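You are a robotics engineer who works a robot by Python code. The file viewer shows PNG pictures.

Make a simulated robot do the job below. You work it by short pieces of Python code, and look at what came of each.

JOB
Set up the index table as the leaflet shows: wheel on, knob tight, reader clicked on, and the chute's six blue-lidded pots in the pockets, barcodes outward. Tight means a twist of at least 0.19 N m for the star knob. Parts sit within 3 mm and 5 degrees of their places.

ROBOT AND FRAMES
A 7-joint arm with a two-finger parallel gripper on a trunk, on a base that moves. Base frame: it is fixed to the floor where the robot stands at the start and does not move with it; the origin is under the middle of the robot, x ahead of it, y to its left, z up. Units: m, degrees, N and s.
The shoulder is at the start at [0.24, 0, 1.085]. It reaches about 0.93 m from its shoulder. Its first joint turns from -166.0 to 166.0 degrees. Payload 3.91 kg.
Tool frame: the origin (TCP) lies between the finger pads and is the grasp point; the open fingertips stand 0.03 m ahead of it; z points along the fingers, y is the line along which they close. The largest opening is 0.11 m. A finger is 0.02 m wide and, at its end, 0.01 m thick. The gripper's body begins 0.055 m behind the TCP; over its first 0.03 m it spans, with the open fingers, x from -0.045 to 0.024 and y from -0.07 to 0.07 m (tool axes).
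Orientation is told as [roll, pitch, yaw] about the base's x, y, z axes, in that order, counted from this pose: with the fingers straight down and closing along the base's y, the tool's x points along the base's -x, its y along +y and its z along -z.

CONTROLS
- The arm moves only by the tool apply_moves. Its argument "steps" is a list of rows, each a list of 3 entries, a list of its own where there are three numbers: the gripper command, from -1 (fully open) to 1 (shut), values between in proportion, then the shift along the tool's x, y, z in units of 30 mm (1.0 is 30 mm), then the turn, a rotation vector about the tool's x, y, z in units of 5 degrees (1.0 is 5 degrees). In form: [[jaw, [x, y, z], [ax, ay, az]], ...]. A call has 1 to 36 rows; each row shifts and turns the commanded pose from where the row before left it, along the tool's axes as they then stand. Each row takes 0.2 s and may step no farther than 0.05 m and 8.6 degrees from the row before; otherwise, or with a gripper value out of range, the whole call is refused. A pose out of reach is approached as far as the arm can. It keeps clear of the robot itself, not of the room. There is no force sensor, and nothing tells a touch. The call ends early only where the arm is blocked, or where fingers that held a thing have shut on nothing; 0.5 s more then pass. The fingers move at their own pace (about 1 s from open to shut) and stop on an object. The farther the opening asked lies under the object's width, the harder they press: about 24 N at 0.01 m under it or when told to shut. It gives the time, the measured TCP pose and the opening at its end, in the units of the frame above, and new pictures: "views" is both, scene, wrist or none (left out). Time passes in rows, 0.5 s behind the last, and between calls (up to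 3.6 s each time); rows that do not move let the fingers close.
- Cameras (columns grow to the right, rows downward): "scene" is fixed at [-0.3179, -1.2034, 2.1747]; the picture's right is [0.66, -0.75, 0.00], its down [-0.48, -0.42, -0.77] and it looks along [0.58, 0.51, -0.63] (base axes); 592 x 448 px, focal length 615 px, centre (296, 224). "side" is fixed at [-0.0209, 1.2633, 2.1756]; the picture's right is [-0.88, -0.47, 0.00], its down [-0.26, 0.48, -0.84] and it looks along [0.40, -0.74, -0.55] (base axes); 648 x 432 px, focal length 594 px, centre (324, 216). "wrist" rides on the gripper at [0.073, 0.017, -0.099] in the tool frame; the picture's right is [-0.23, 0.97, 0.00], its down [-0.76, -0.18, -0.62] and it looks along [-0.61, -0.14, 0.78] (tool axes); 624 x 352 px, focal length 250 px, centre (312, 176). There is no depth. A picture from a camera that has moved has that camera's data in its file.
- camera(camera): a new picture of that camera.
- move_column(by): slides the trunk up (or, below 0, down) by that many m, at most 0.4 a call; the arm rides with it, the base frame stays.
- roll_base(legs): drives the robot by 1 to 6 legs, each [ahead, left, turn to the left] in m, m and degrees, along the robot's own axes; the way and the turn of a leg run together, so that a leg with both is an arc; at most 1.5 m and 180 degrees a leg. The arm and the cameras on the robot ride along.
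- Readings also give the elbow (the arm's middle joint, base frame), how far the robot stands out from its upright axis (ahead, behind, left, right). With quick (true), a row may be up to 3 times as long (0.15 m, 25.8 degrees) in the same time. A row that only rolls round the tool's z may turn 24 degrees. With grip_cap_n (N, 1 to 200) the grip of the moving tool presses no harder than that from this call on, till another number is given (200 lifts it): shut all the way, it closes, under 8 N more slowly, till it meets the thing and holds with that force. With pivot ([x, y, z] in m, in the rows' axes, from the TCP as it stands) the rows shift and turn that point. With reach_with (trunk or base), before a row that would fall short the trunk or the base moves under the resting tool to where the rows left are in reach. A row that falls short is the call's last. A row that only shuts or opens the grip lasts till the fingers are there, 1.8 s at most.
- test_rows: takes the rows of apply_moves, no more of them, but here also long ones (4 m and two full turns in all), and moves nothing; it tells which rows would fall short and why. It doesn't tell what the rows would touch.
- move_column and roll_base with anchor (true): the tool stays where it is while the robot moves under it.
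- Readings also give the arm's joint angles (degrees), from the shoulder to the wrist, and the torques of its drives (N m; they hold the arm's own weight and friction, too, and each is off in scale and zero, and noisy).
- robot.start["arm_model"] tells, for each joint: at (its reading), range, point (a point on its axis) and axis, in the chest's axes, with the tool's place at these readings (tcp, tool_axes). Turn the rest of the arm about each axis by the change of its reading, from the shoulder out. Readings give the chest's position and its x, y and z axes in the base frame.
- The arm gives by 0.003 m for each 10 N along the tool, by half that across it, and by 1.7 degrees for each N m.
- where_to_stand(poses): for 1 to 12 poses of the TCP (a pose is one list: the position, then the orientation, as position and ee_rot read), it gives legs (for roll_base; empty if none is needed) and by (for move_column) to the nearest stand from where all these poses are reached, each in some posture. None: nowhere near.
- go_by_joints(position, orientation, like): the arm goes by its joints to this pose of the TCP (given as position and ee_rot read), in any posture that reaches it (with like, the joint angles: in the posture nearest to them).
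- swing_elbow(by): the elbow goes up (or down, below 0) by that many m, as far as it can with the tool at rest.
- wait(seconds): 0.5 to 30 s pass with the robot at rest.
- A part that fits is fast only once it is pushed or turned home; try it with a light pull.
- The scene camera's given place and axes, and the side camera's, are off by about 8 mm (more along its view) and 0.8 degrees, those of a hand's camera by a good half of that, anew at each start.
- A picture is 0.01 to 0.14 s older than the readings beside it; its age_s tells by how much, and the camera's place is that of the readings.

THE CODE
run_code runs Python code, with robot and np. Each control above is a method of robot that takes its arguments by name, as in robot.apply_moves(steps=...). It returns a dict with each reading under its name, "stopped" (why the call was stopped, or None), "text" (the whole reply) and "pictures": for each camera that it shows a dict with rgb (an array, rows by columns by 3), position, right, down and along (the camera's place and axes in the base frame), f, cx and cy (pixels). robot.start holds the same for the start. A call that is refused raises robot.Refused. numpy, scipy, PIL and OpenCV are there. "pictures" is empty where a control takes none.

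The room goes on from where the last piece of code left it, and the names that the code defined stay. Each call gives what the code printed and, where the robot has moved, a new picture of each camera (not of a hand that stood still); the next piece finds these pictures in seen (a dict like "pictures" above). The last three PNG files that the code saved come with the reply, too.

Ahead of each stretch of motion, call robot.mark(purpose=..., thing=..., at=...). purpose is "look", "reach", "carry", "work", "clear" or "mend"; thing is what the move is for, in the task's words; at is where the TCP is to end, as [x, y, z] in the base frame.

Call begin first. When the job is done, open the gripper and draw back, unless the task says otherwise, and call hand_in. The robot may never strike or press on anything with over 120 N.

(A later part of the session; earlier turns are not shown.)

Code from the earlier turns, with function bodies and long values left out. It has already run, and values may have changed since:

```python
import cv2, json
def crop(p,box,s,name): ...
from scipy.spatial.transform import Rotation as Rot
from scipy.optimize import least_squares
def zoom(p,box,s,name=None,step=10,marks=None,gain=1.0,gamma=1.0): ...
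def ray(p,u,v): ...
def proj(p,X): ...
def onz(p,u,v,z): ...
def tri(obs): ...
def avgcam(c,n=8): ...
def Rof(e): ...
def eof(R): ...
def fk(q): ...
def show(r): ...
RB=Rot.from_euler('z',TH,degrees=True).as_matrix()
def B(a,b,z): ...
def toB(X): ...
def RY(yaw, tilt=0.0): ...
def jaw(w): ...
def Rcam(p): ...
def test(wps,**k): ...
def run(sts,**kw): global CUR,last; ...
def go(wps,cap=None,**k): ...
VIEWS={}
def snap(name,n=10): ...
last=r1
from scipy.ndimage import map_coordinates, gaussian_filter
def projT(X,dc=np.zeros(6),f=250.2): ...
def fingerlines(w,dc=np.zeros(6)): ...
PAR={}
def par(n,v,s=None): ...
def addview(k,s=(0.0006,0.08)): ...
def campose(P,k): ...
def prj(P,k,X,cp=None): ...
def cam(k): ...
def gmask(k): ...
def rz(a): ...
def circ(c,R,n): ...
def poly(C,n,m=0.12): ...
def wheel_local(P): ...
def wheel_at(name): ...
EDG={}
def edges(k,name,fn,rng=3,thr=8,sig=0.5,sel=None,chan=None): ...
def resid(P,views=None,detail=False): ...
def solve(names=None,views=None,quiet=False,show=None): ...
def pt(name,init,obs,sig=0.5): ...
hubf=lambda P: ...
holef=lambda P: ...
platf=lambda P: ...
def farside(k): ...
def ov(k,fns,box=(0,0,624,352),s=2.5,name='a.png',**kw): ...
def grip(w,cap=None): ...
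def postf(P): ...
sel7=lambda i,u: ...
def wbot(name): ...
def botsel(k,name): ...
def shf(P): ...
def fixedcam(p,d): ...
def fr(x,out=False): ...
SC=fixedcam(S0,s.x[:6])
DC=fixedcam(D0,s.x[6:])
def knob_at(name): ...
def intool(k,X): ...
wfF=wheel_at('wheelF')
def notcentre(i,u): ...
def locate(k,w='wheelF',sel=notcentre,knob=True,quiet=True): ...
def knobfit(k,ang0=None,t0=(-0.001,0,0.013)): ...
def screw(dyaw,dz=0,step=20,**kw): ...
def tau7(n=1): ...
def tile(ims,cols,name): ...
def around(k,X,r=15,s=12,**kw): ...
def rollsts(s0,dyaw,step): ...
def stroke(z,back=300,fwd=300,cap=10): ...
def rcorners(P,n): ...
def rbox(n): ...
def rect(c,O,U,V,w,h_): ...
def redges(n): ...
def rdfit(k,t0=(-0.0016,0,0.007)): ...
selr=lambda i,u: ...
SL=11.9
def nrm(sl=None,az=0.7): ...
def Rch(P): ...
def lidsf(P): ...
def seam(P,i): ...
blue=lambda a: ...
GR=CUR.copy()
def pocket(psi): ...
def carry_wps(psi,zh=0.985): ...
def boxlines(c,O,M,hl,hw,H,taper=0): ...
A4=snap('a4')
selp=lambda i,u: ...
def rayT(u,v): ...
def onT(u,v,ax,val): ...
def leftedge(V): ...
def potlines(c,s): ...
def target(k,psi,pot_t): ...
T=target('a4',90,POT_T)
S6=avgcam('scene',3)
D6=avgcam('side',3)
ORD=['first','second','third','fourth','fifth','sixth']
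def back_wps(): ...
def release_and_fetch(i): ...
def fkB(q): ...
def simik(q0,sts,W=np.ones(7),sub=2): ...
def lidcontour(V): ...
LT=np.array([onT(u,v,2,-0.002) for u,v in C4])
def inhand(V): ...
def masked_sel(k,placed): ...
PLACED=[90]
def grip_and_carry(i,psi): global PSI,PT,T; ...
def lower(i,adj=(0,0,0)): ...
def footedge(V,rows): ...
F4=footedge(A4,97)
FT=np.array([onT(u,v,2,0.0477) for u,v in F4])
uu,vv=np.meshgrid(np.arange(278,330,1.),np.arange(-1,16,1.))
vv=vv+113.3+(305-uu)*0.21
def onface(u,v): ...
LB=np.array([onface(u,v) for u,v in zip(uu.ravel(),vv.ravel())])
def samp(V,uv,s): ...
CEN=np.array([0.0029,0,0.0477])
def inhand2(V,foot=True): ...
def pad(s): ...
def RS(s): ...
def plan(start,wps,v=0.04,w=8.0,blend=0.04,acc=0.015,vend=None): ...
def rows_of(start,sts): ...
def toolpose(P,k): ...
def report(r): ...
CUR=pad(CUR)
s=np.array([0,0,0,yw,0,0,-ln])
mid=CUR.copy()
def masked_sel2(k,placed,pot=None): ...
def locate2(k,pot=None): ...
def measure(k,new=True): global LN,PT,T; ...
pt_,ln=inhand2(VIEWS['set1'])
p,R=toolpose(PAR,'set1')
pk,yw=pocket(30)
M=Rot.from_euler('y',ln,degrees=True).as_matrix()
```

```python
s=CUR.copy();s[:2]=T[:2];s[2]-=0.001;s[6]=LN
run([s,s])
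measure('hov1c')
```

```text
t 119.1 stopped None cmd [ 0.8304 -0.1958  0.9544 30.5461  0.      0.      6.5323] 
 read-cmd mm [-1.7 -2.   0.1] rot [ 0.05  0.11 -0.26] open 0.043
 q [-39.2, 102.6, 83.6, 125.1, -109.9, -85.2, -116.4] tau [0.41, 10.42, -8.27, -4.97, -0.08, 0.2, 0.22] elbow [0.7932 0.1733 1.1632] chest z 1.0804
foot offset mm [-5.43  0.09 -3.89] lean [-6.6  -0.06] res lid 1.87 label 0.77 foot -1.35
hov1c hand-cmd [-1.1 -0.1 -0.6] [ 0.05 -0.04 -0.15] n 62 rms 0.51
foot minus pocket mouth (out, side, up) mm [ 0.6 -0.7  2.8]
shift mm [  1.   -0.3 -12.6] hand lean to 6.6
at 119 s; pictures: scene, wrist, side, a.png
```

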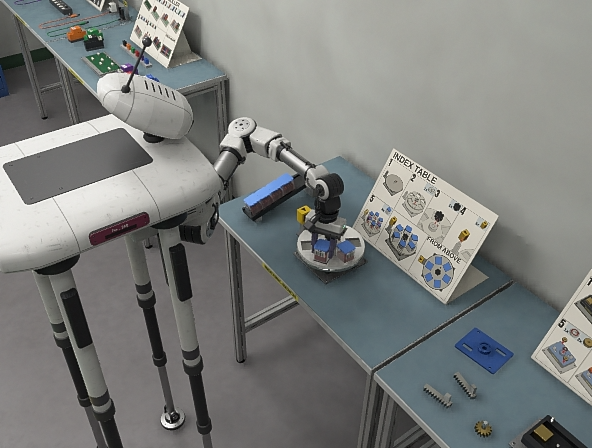

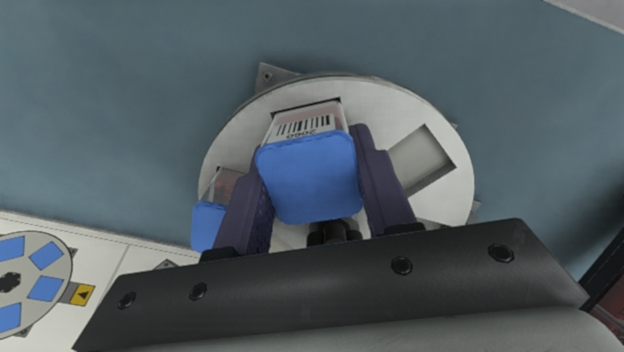

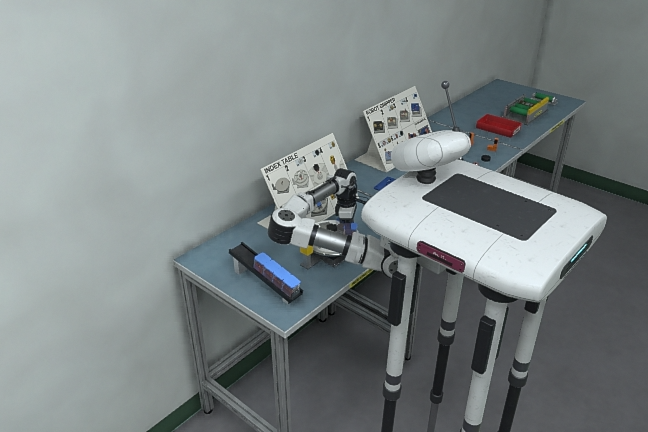

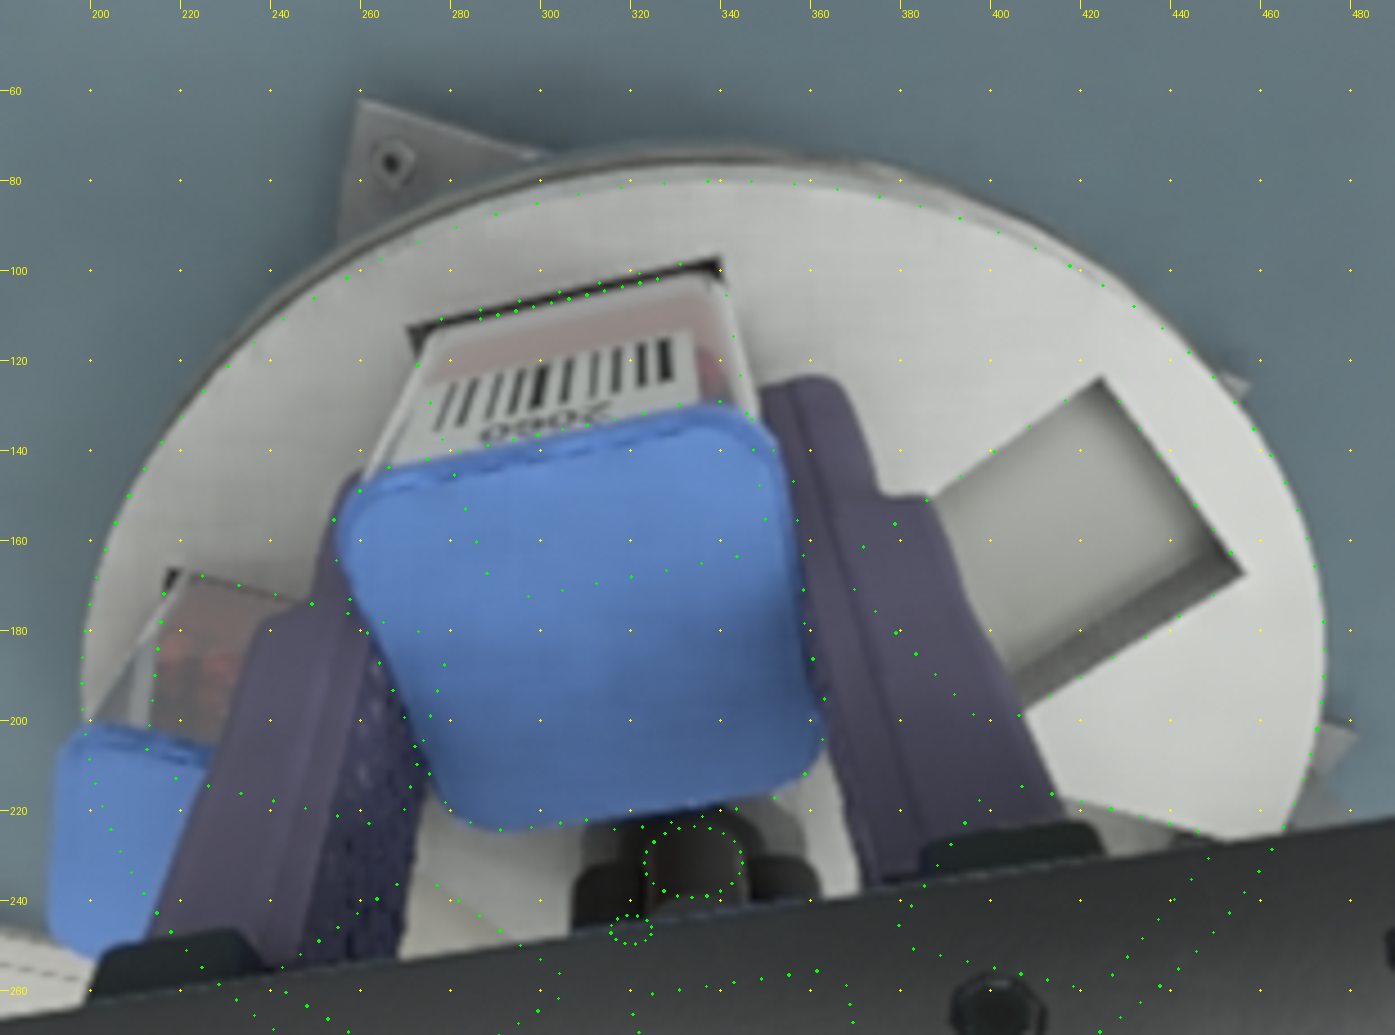

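```python
def state(k):
    V=snap(k);pt_,ln=inhand2(V,foot=False);locate2(k,(pt_,ln));p,R=toolpose(PAR,k);pk,yw=pocket(PSI)
    e=1000*rz(yw+180).T@(p+R@pt_-pk);print('foot minus pocket mouth (out, side, up) mm',np.round(e,1),'lean left',round(ln+CUR[6],1))
    ov(k,[wfF],box=(180,40,490,270),s=3.5,gamma=0.8,step=20,name='b.png')
    return e,ln+CUR[6]
def lower(k,gain=0.8):
    s=CUR.copy();s[:2]+=gain*(T[:2]-CUR[:2]);s[6]=LN;zf=T[2]
    a=s.copy();a[2]=min(CUR[2]-0.0008,zf+0.0135);b=s.copy();b[2]=zf+0.0062
    go([a,b],v=0.0028,w=2,blend=0.0005,acc=0.003,vend=0.002)
    e,ln=state(k+'i')
    if e[2]>-2.0 or abs(ln)>1.5: print('NOT IN');return False
    b[2]=zf-0.0006
    go([b],v=0.004,acc=0.004,vend=0.002)
    e,ln=state(k)
    return e[2]<-8.5
print(lower('set1c',0.7))
```

```text
t 120.1 stopped None cmd [ 0.8311 -0.196   0.948  30.5461  0.      0.      6.6025] 
 read-cmd mm [ 0.3 -0.3 -0. ] rot [ 0.17  0.1  -0.27] open 0.043
 q [-38.9, 102.1, 84.5, 125.1, -109.0, -84.8, -116.5] tau [-0.71, 10.48, -8.62, -4.21, 0.13, 0.31, 0.26] elbow [0.7932 0.171  1.1593] chest z 1.0804
foot offset mm [-4.92  0.22 -3.64] lean [-5.87 -0.23] res lid 1.62 label 0.76 foot 0
set1ci hand-cmd [-0.7 -0.8 -0.8] [ 0.12 -0.06 -0.15] n 61 rms 0.53
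foot minus pocket mouth (out, side, up) mm [ 0.7  0.4 -4. ] lean left 0.7
t 121.1 stopped None cmd [ 0.8311 -0.196   0.9412 30.5461  0.      0.      6.6025] 
 read-cmd mm [-1.4 -0.6 -0.2] rot [ 0.07  0.27 -0.17] open 0.043
 q [-39.1, 101.5, 85.2, 125.3, -108.3, -84.3, -116.4] tau [-0.97, 10.82, -7.83, -4.49, 0.53, -0.06, 0.32] elbow [0.795  0.1742 1.158 ] chest z 1.0805
foot offset mm [-4.91  0.21 -3.61] lean [-5.86 -0.21] res lid 1.67 label 0.81 foot 0
set1c hand-cmd [-0.9 -0.4  0.3] [ 0.05 -0.05 -0.14] n 61 rms 0.52
foot minus pocket mouth (out, side, up) mm [ 0.7 -0.  -9.6] lean left 0.7
True
at 121 s; pictures: scene, wrist, side, b.png
```

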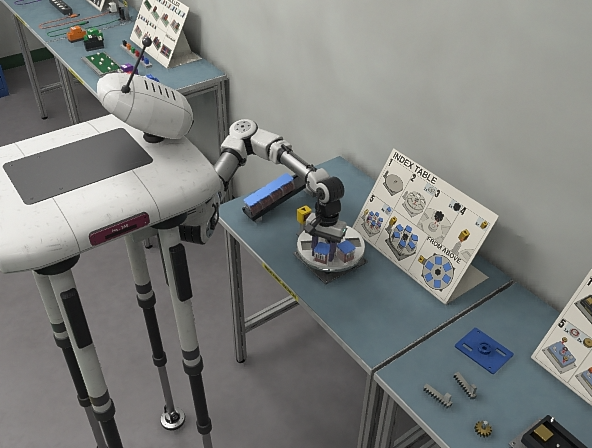

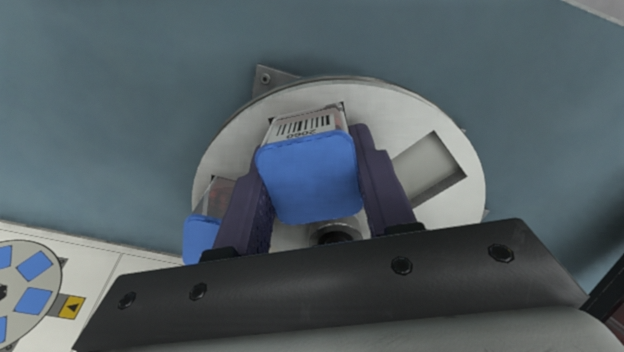

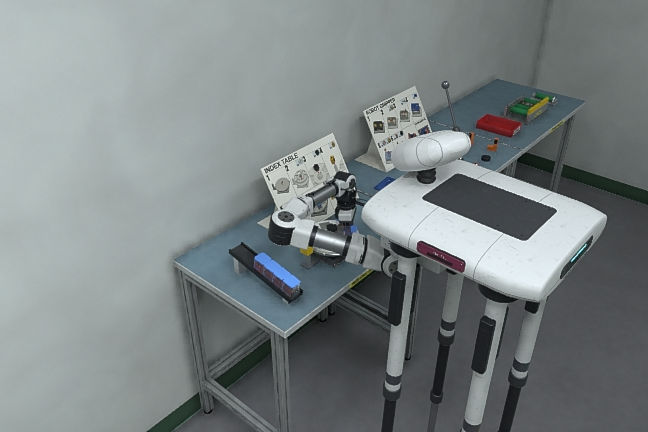

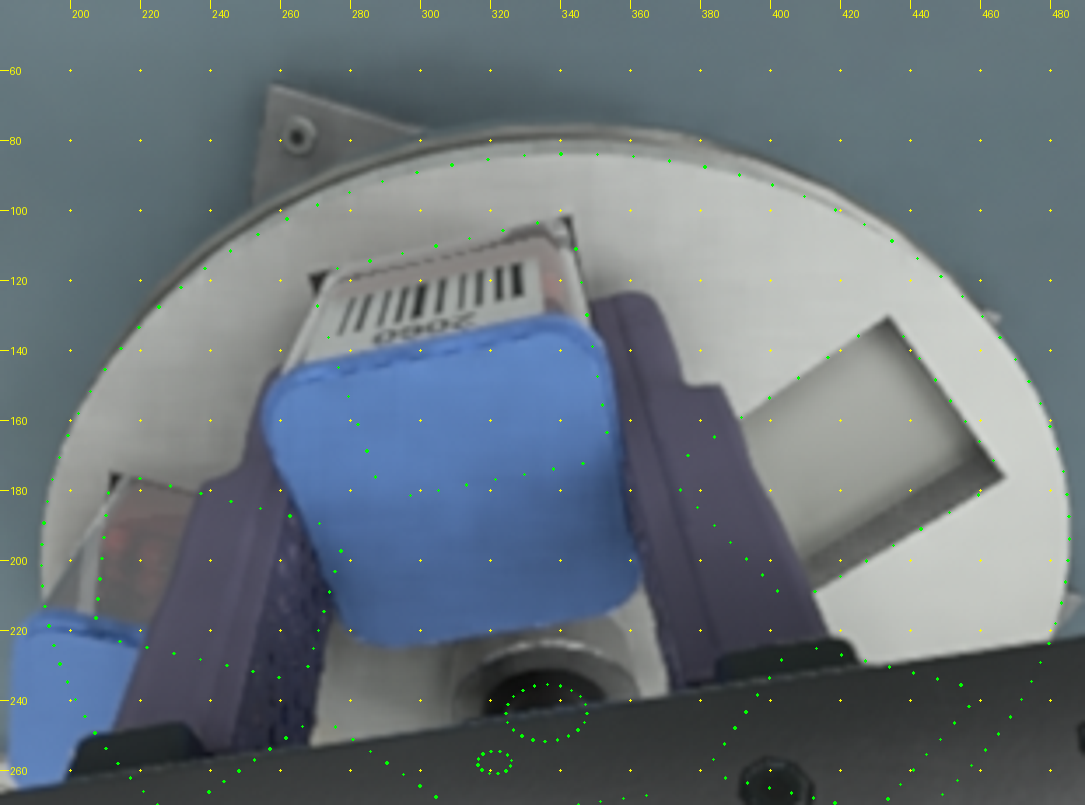

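```python
def back_wps():
    g=GR.copy();g[5]=0.066;g[:3]+=0.0008*nrm()
    return [[CUR[0],CUR[1],1.035,CUR[3],0,0.057,CUR[6]*0.6],[*(GR[:3]+0.105*nrm()),0.6,-SL,0.066],g]
def release_and_fetch(i):
    robot.mark(purpose='clear',thing=ORD[i-1]+' blue-lidded pot',at=list(B(*CUR[:3])))
    grip(0.057);PLACED.append(PSI)
    V=snap('rel%d'%i)
    robot.mark(purpose='reach',thing=ORD[i]+' blue-lidded pot',at=list(B(*GR[:3])))
    go(back_wps(),blend=[0.04,0.04],w=8.4,acc=0.012,vend=0.008)
    V2=snap('pre%d'%i);inhand2(V2,foot=False)
    tile([zoom(V,(220,60,410,240),4,step=20),zoom(V2,(220,60,410,240),4,step=20)],2,'a.png')
S8=avgcam('scene',2);print('front pot change vs. before',np.abs(S8['rgb'][192:218,240:262]-S6['rgb'][192:218,240:262]).mean())
release_and_fetch(2)
```

```text
scene noise 0.3993681879424067
front pot change vs. before 3.727272727272727
t 121.9 stopped None cmd [ 0.8311 -0.196   0.9412 30.5461  0.      0.057   6.6025] 
 read-cmd mm [-1.4 -0.4 -0.2] rot [ 0.07  0.27 -0.17] open 0.0568
 q [-39.1, 101.5, 85.2, 125.3, -108.3, -84.4, -116.5] tau [1.25, 11.3, -7.74, -3.78, 0.05, 0.25, 0.23] elbow [0.7959 0.1716 1.1537] chest z 1.0804
t 125.7 stopped None cmd [  0.7993   0.1463   0.9266   0.6    -11.9      0.066    0.    ] 
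 read-cmd mm [ 0.1 -1.4  0.3] rot [-0.17  0.2  -0.45] open 0.0649
 q [-102.2, 85.5, 79.0, 140.3, -88.4, -91.1, -38.0] tau [0.24, 9.81, -7.48, -2.91, 0.25, 0.38, 0.18] elbow [0.4561 0.3367 1.0597] chest z 1.0804
foot offset mm [-1.09  1.14 -1.05] lean [-1.37  0.51] res lid 1.83 label 0.94 foot 0
at 126 s; pictures: scene, wrist, side, a.png
```

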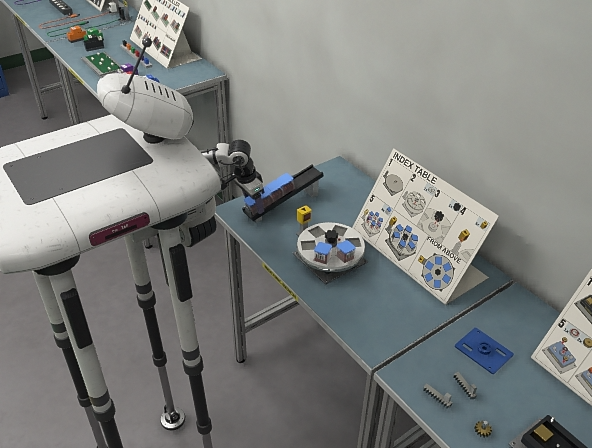

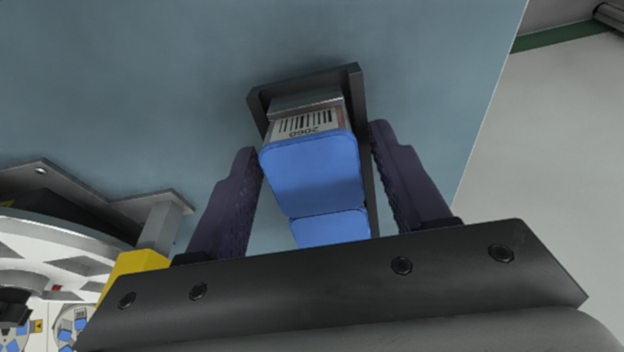

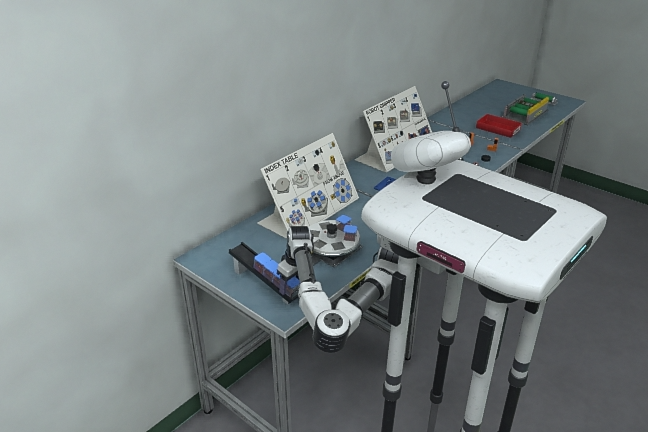

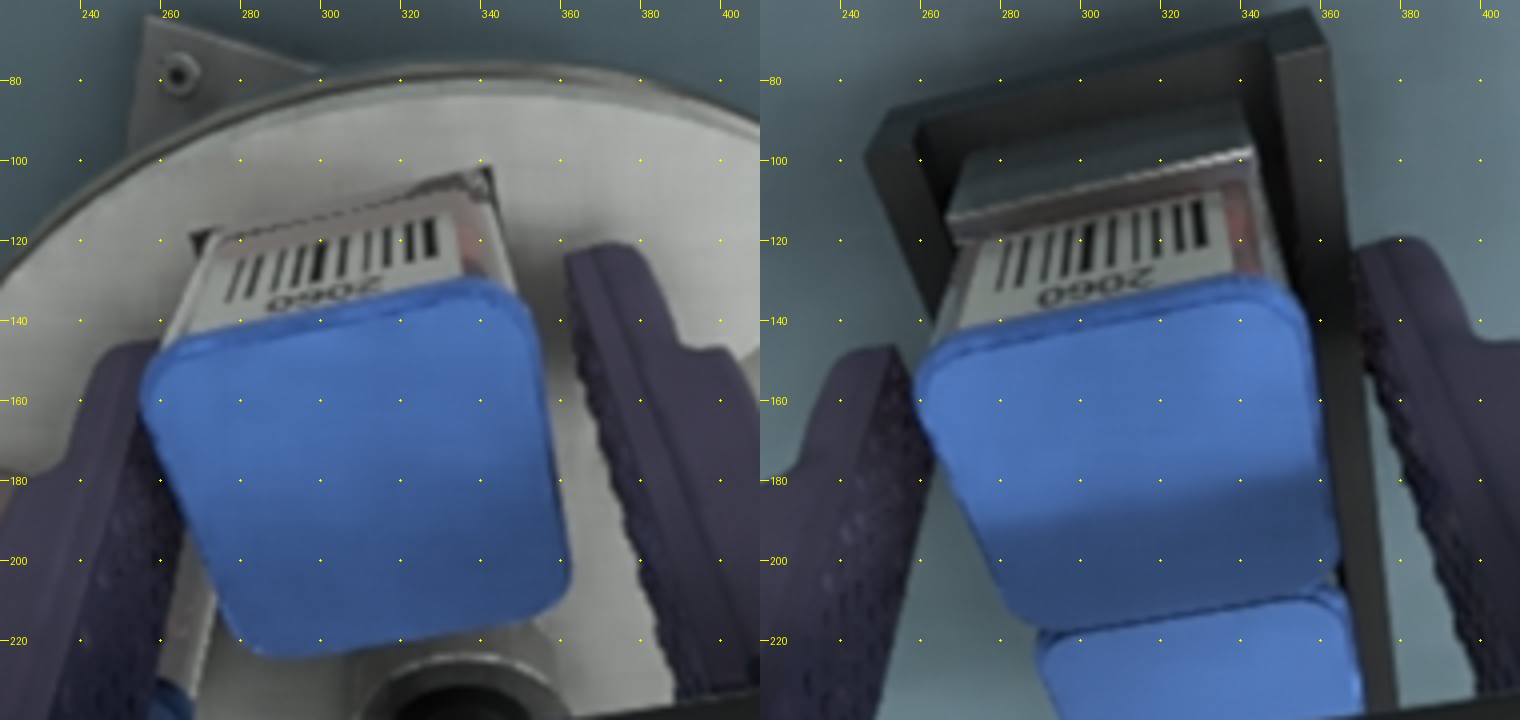

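```python
def grip_and_carry(i,psi):
    global PSI
    PSI=psi
    r=grip(0,cap=14);assert 0.040<r['opening']<0.046
    pt_,ln=inhand2(snap('gr%d'%i),foot=False);pt_[1]=0.0001;assert abs(ln)<4
    pk,yw=pocket(psi);s=np.array([0,0,0,yw+0.15,0,0,-ln]);R=RB.T@RS(s)
    s[:3]=pk+[0,0,0.007]-R@(pt_+[0.0009,0,0])
    robot.mark(purpose='carry',thing=ORD[i]+' blue-lidded pot',at=list(B(s[0],s[1],s[2]-0.017)))
    a=s.copy();a[2]=1.04
    sts=plan(CUR,[[*(CUR[:3]+0.115*nrm()),0.6,-SL,0],a,s],blend=[0.04,0.03],w=8.45,acc=0.009,vend=0.007)
    sts=np.vstack([sts,sts[-1]]);print(len(sts),'rows')
    run(sts)
    measure('hov%d'%i)
grip_and_carry(2,-30)
```

```text
t 127.1 stopped None cmd [  0.7993   0.1463   0.9266   0.6    -11.9      0.       0.    ] 
 read-cmd mm [ 0.4 -0.9  0.4] rot [-0.17  0.2  -0.45] open 0.043
 q [-102.1, 85.4, 79.0, 140.2, -88.4, -91.1, -37.9] tau [0.18, 9.69, -7.52, -2.88, 0.34, 0.45, 0.18] elbow [0.4561 0.3367 1.0597] chest z 1.0804
foot offset mm [-0.65  0.09 -0.33] lean [-1.13 -0.07] res lid 1.07 label 0.93 foot 0
18 rows
t 130.9 stopped None cmd [  0.8309  -0.1296   0.9615 -29.3039   0.       0.       1.1324] 
 read-cmd mm [-1.6 -1.3  1.6] rot [ 0.21 -0.04 -0.2 ] open 0.0427
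 q [-49.6, 105.4, 81.6, 131.0, -107.9, -87.0, -52.6] tau [0.03, 9.77, -8.15, -5.11, 0.24, 0.27, 0.17] elbow [0.7499 0.2166 1.1819] chest z 1.0809
foot offset mm [-0.57  0.21  0.03] lean [-0.83 -0.33] res lid 0.99 label 0.44 foot -0.73
hov2 hand-cmd [-0.5  0.2 -0.2] [ 0.04 -0.08 -0.01] n 81 rms 0.44
foot minus pocket mouth (out, side, up) mm [-0.3 -0.1  6.4]
shift mm [ -0.6   0.2 -16.2] hand lean to 0.83
at 131 s; pictures: scene, wrist, side, a.png
```

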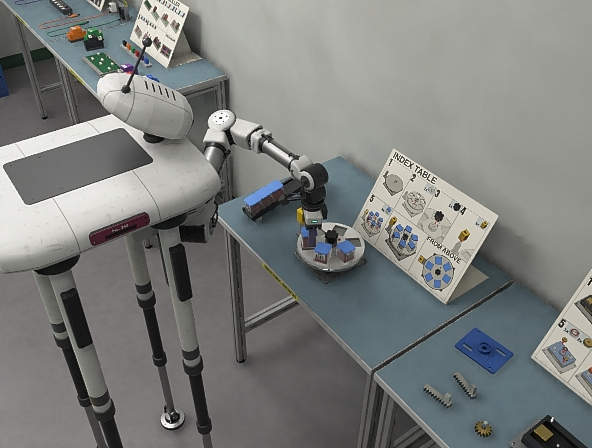

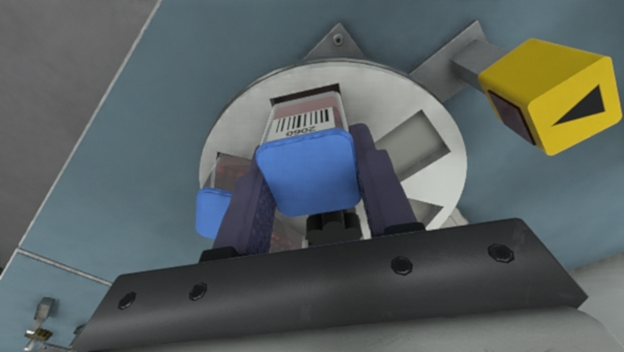

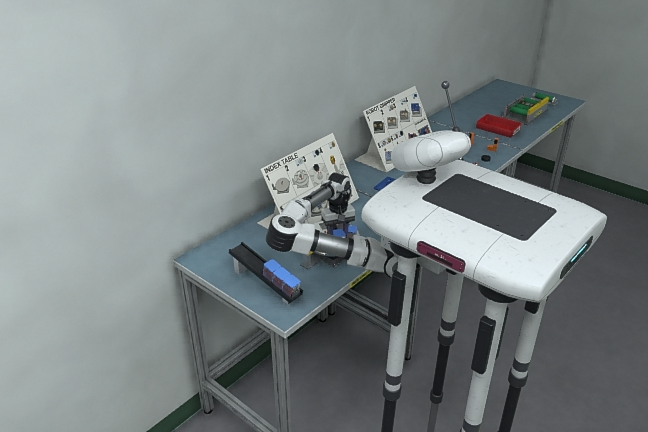

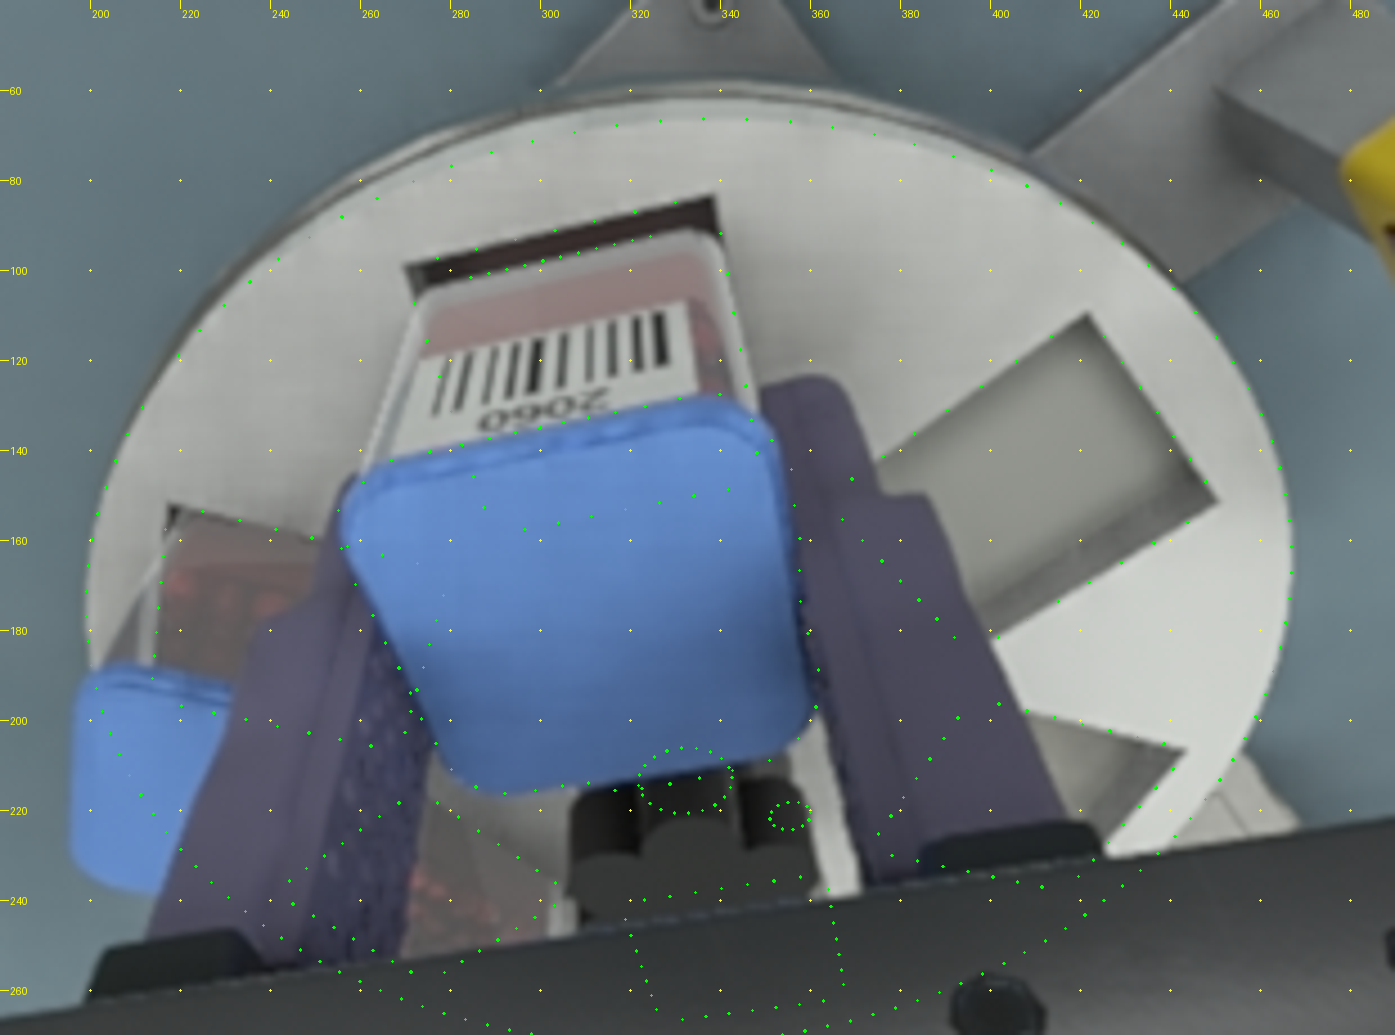

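```python
def chute_ok():
    S=avgcam('scene',2);d=np.abs(S['rgb'][192:218,240:262]-S6['rgb'][192:218,240:262]).mean();print('front pot change',d.round(1));return d<9
ok=lower('set2')
if ok and chute_ok(): release_and_fetch(3)
```

```text
t 132.1 stopped None cmd [  0.8305  -0.1294   0.9514 -29.3039   0.       0.       0.8291] 
 read-cmd mm [-1.5 -0.1 -1.1] rot [ 0.02 -0.16 -0.1 ] open 0.0427
 q [-49.9, 104.6, 82.8, 131.9, -106.1, -86.0, -53.1] tau [0.1, 9.87, -7.94, -4.49, 0.2, 0.29, 0.18] elbow [0.7461 0.2224 1.174 ] chest z 1.0809
foot offset mm [-0.36  0.25  0.15] lean [-0.55 -0.37] res lid 1.13 label 0.4 foot 0
set2i hand-cmd [-0.8  0.8 -0.3] [-0.01 -0.14  0.  ] n 70 rms 0.46
foot minus pocket mouth (out, side, up) mm [ 0.6 -0.4 -3.8] lean left 0.3
t 133.0 stopped None cmd [  0.8305  -0.1294   0.9446 -29.3039   0.       0.       0.8291] 
 read-cmd mm [-1.3 -0.9  1.8] rot [ 0.07 -0.07 -0.1 ] open 0.0432
 q [-49.7, 104.2, 83.7, 131.9, -105.3, -85.7, -53.1] tau [0.06, 9.14, -7.18, -3.9, 0.22, 0.24, 0.15] elbow [0.7514 0.2218 1.1703] chest z 1.0805
foot offset mm [-0.33  0.23  0.27] lean [-0.46 -0.35] res lid 1.13 label 0.4 foot 0
set2 hand-cmd [-0.7  0.8  0.3] [ 0.01 -0.14 -0.05] n 69 rms 0.47
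foot minus pocket mouth (out, side, up) mm [  0.6  -0.4 -10.2] lean left 0.4
scene noise 0.39972450128700127
front pot change 9.2
at 133 s; pictures: scene, wrist, side, b.png
```

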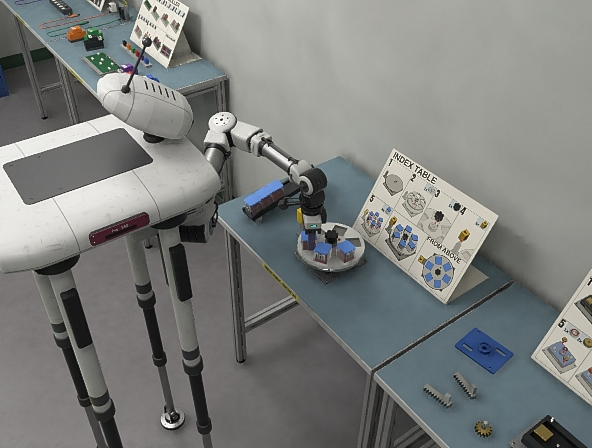

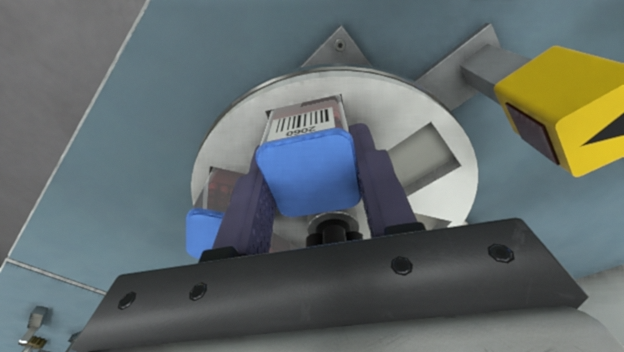

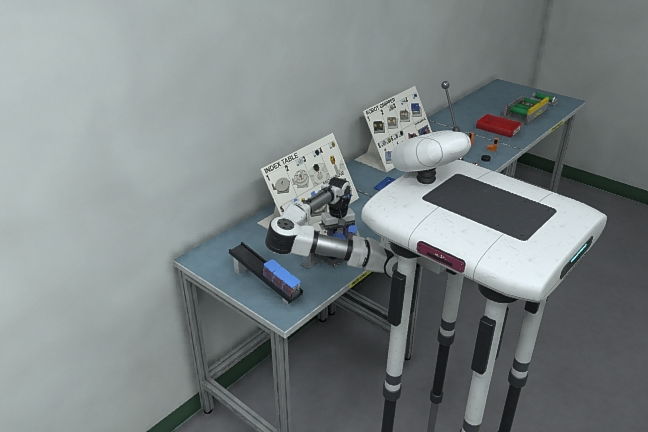

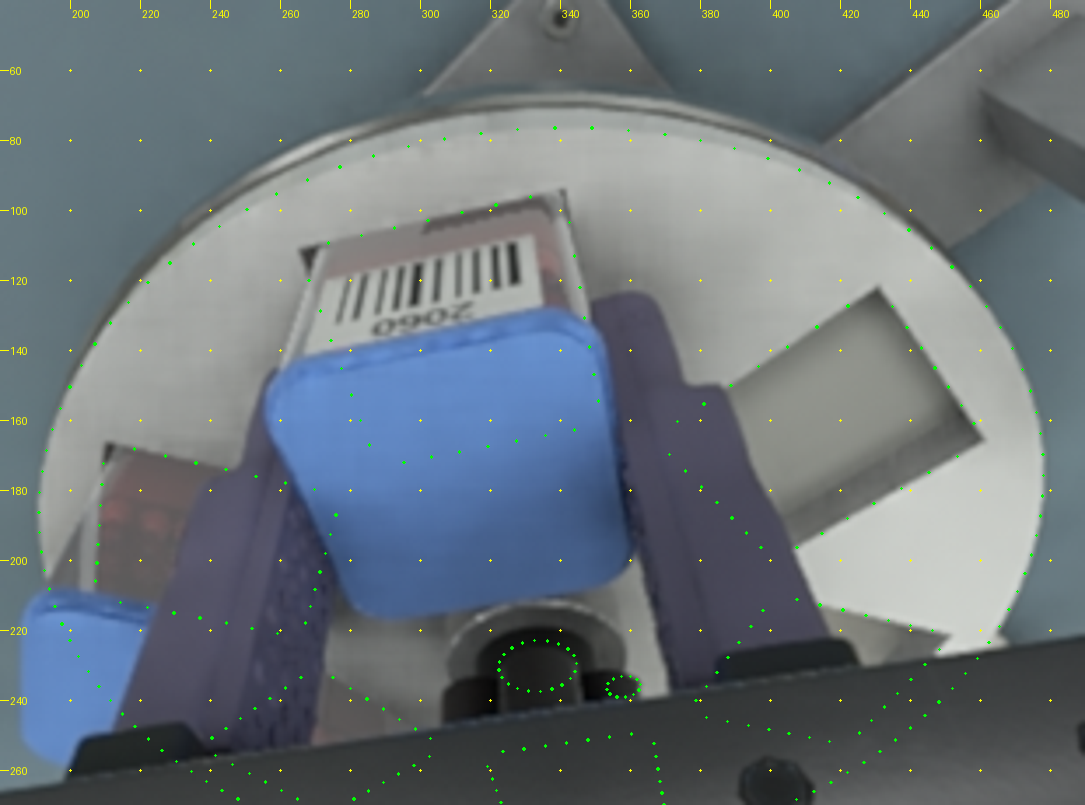

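```python
def chute_pics():
    S=avgcam('scene',3);D=avgcam('side',3);O=PAR['chute'][:3]+0.004*nrm()-0.002*Rch(PAR)[:,0];M=Rch(PAR)
    tile([zoom(p,b,12,marks=boxlines(c,O,M,0.0225,0.0217,0.05)[:1]) for p,c,b in[(S6,SC,(236,180,286,228)),(S,SC,(236,180,286,228)),(D6,DC,(260,260,310,308)),(D,DC,(260,260,310,308))]],2,'c.png')
chute_pics()
```

```text
scene noise 0.5374181987590394
side noise 0.5424535254265849
at 133 s; pictures: c.png
```

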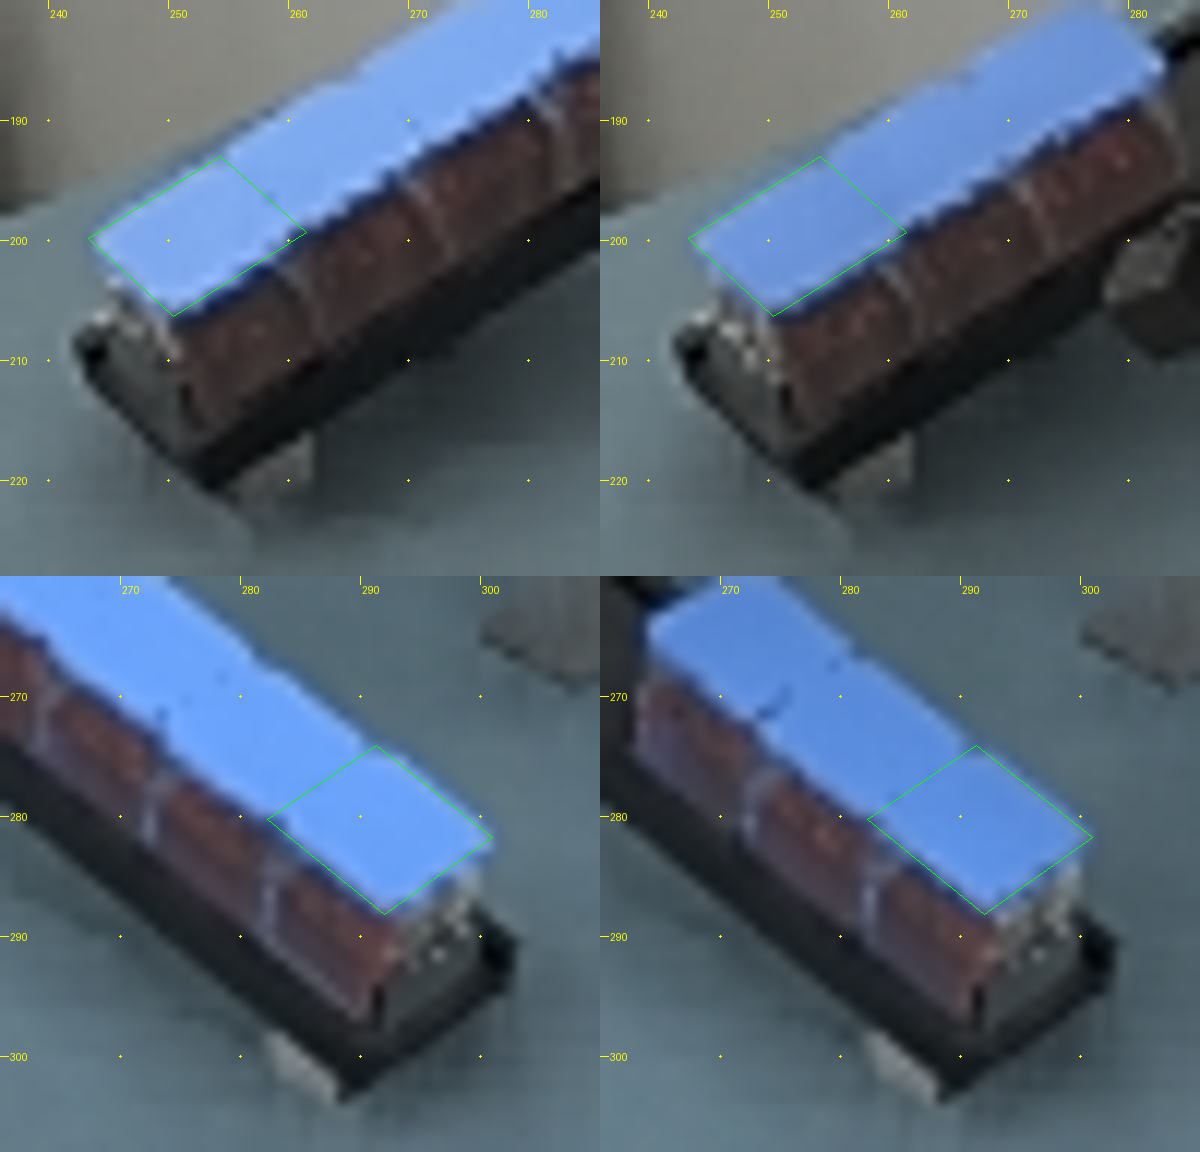

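```python
release_and_fetch(3)
for psi in(-90,-150,-210):
    o=simik(last['joint angles'],plan(CUR,carry_wps(psi,0.945),blend=[0.04,0.03],w=8.4));print(psi,np.round(o[-1],3),o[:,9].min().round(3))
```

```text
t 133.8 stopped None cmd [  0.8305  -0.1294   0.9446 -29.3039   0.       0.057    0.8291] 
 read-cmd mm [-1.4 -0.7  0.6] rot [-0.2  -0.15 -0.09] open 0.057
 q [-49.7, 104.1, 83.8, 132.1, -105.1, -85.6, -53.2] tau [0.0, 10.62, -7.95, -4.1, 0.21, 0.19, 0.19] elbow [0.7514 0.2218 1.1703] chest z 1.0804
t 137.5 stopped None cmd [  0.7993   0.1463   0.9266   0.6    -11.9      0.066    0.    ] 
 read-cmd mm [ 0.5  1.6 -0.3] rot [-0.07  0.2  -0.43] open 0.066
 q [-102.3, 85.9, 79.3, 140.0, -88.5, -90.7, -37.6] tau [0.28, 9.37, -6.97, -3.08, 0.35, 0.46, 0.28] elbow [0.4586 0.3338 1.0628] chest z 1.0805
foot offset mm [-0.29 -1.34 -0.41] lean [-0.48  0.62] res lid 2.08 label 0.94 foot 0
-90 [-51.804  92.908  80.208 123.773 -97.892 -96.491  16.63    0.749   0.239   1.105] 1.066
-150 [ -41.71    88.851   78.734  110.744  -92.935 -100.942   80.094    0.791    0.192    1.08 ] 1.066
-210 [ -30.957   86.688   77.159  106.288  -90.39  -103.251  134.293    0.825    0.134    1.067] 1.066
at 137 s; pictures: scene, wrist, side, a.png
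```

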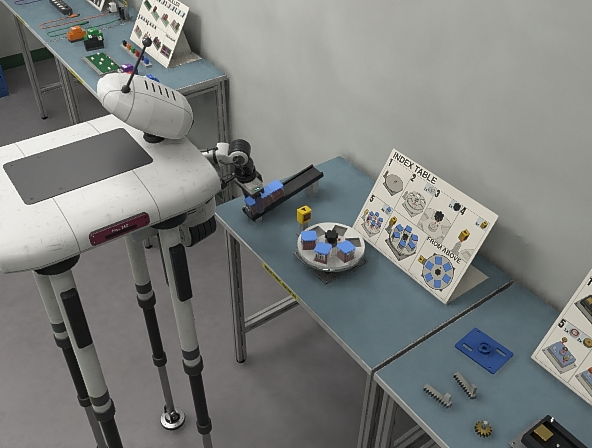

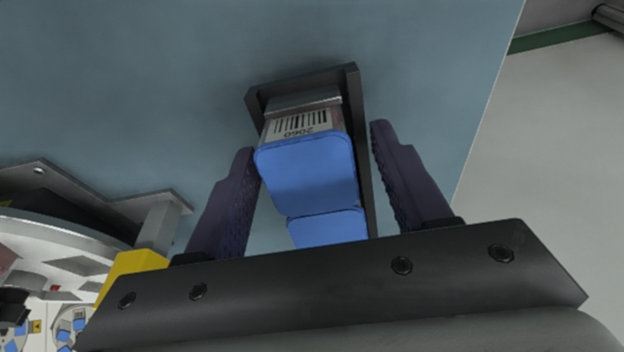

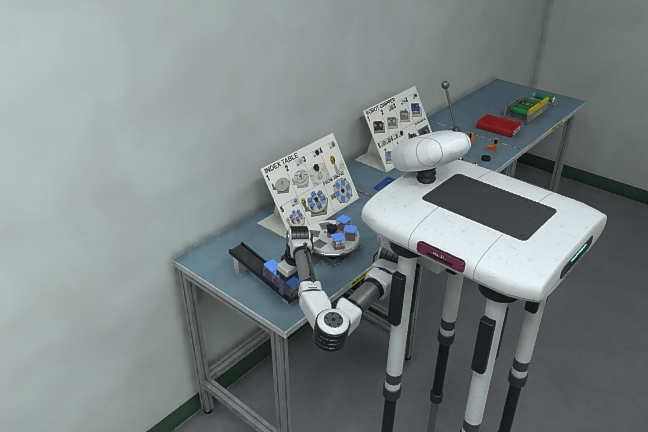

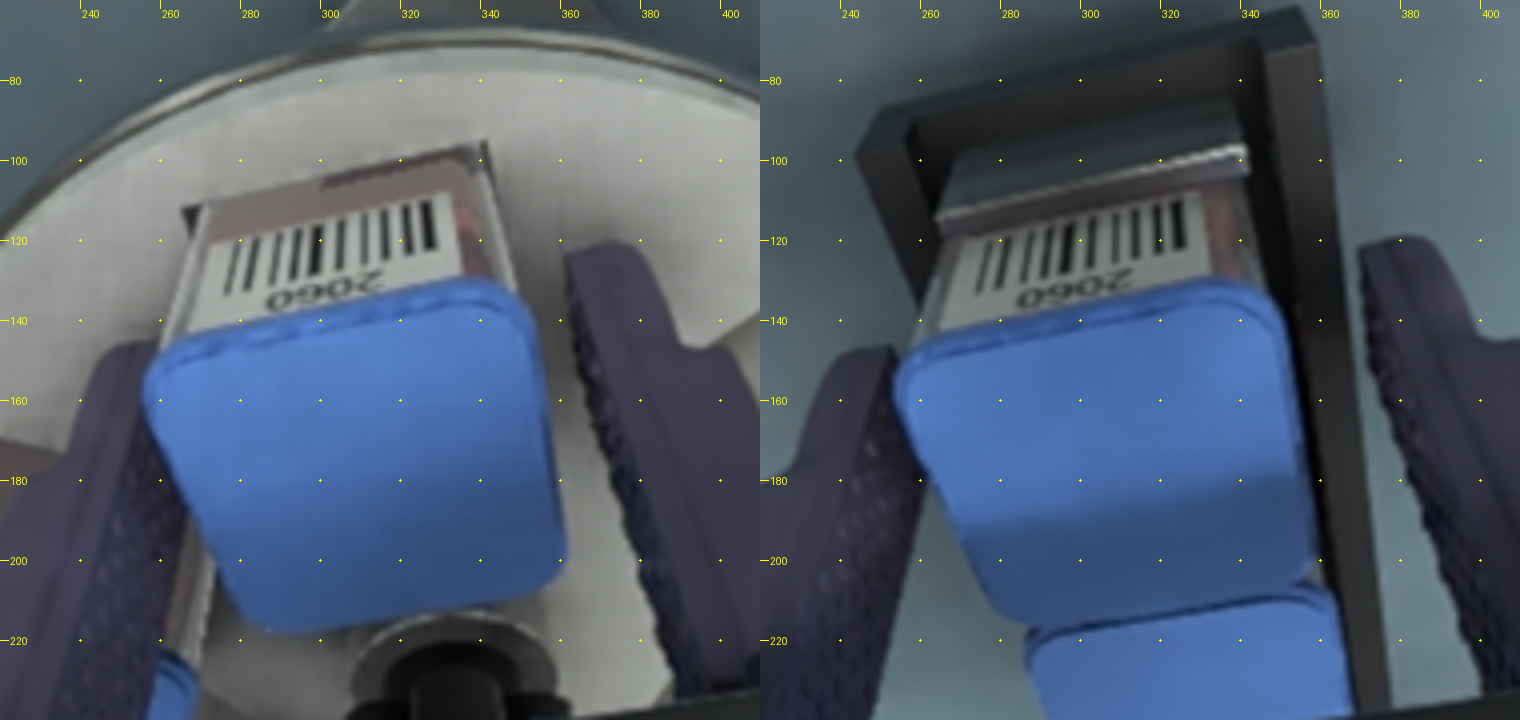

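```python
grip_and_carry(3,-90)
chute_pics()
```

```text
t 139.0 stopped None cmd [  0.7993   0.1463   0.9266   0.6    -11.9      0.       0.    ] 
 read-cmd mm [ 0.4  1.7 -0.3] rot [-0.07  0.2  -0.43] open 0.0433
 q [-102.3, 85.9, 79.3, 140.0, -88.5, -90.7, -37.6] tau [0.42, 9.84, -7.16, -2.79, 0.36, 0.41, 0.14] elbow [0.4586 0.3338 1.0628] chest z 1.0805
foot offset mm [-0.3  -0.   -0.32] lean [-0.42  0.06] res lid 1.15 label 0.87 foot 0
21 rows
t 143.3 stopped None cmd [  0.8875  -0.0959   0.9615 -89.3039   0.       0.       0.4156] 
 read-cmd mm [-1.6  0.5 -0.6] rot [ 0.09 -0.3   0.  ] open 0.0433
 q [-51.7, 98.0, 80.3, 123.6, -101.6, -93.9, 16.3] tau [0.08, 10.85, -8.9, -4.21, 0.18, 0.18, 0.3] elbow [0.7448 0.2366 1.137 ] chest z 1.0804
foot offset mm [-0.21 -0.01 -0.02] lean [-0.2   0.04] res lid 1.02 label 0.65 foot -0.16
hov3 hand-cmd [-0.6  1.2 -1.5] [-0.07 -0.11  0.03] n 86 rms 0.4
foot minus pocket mouth (out, side, up) mm [0.4 0.6 5.2]
shift mm [  0.6  -0.2 -15. ] hand lean to 0.2
scene noise 0.5371119614261755
side noise 0.5416414101583356
at 143 s; pictures: scene, wrist, side, a.png, c.png
```

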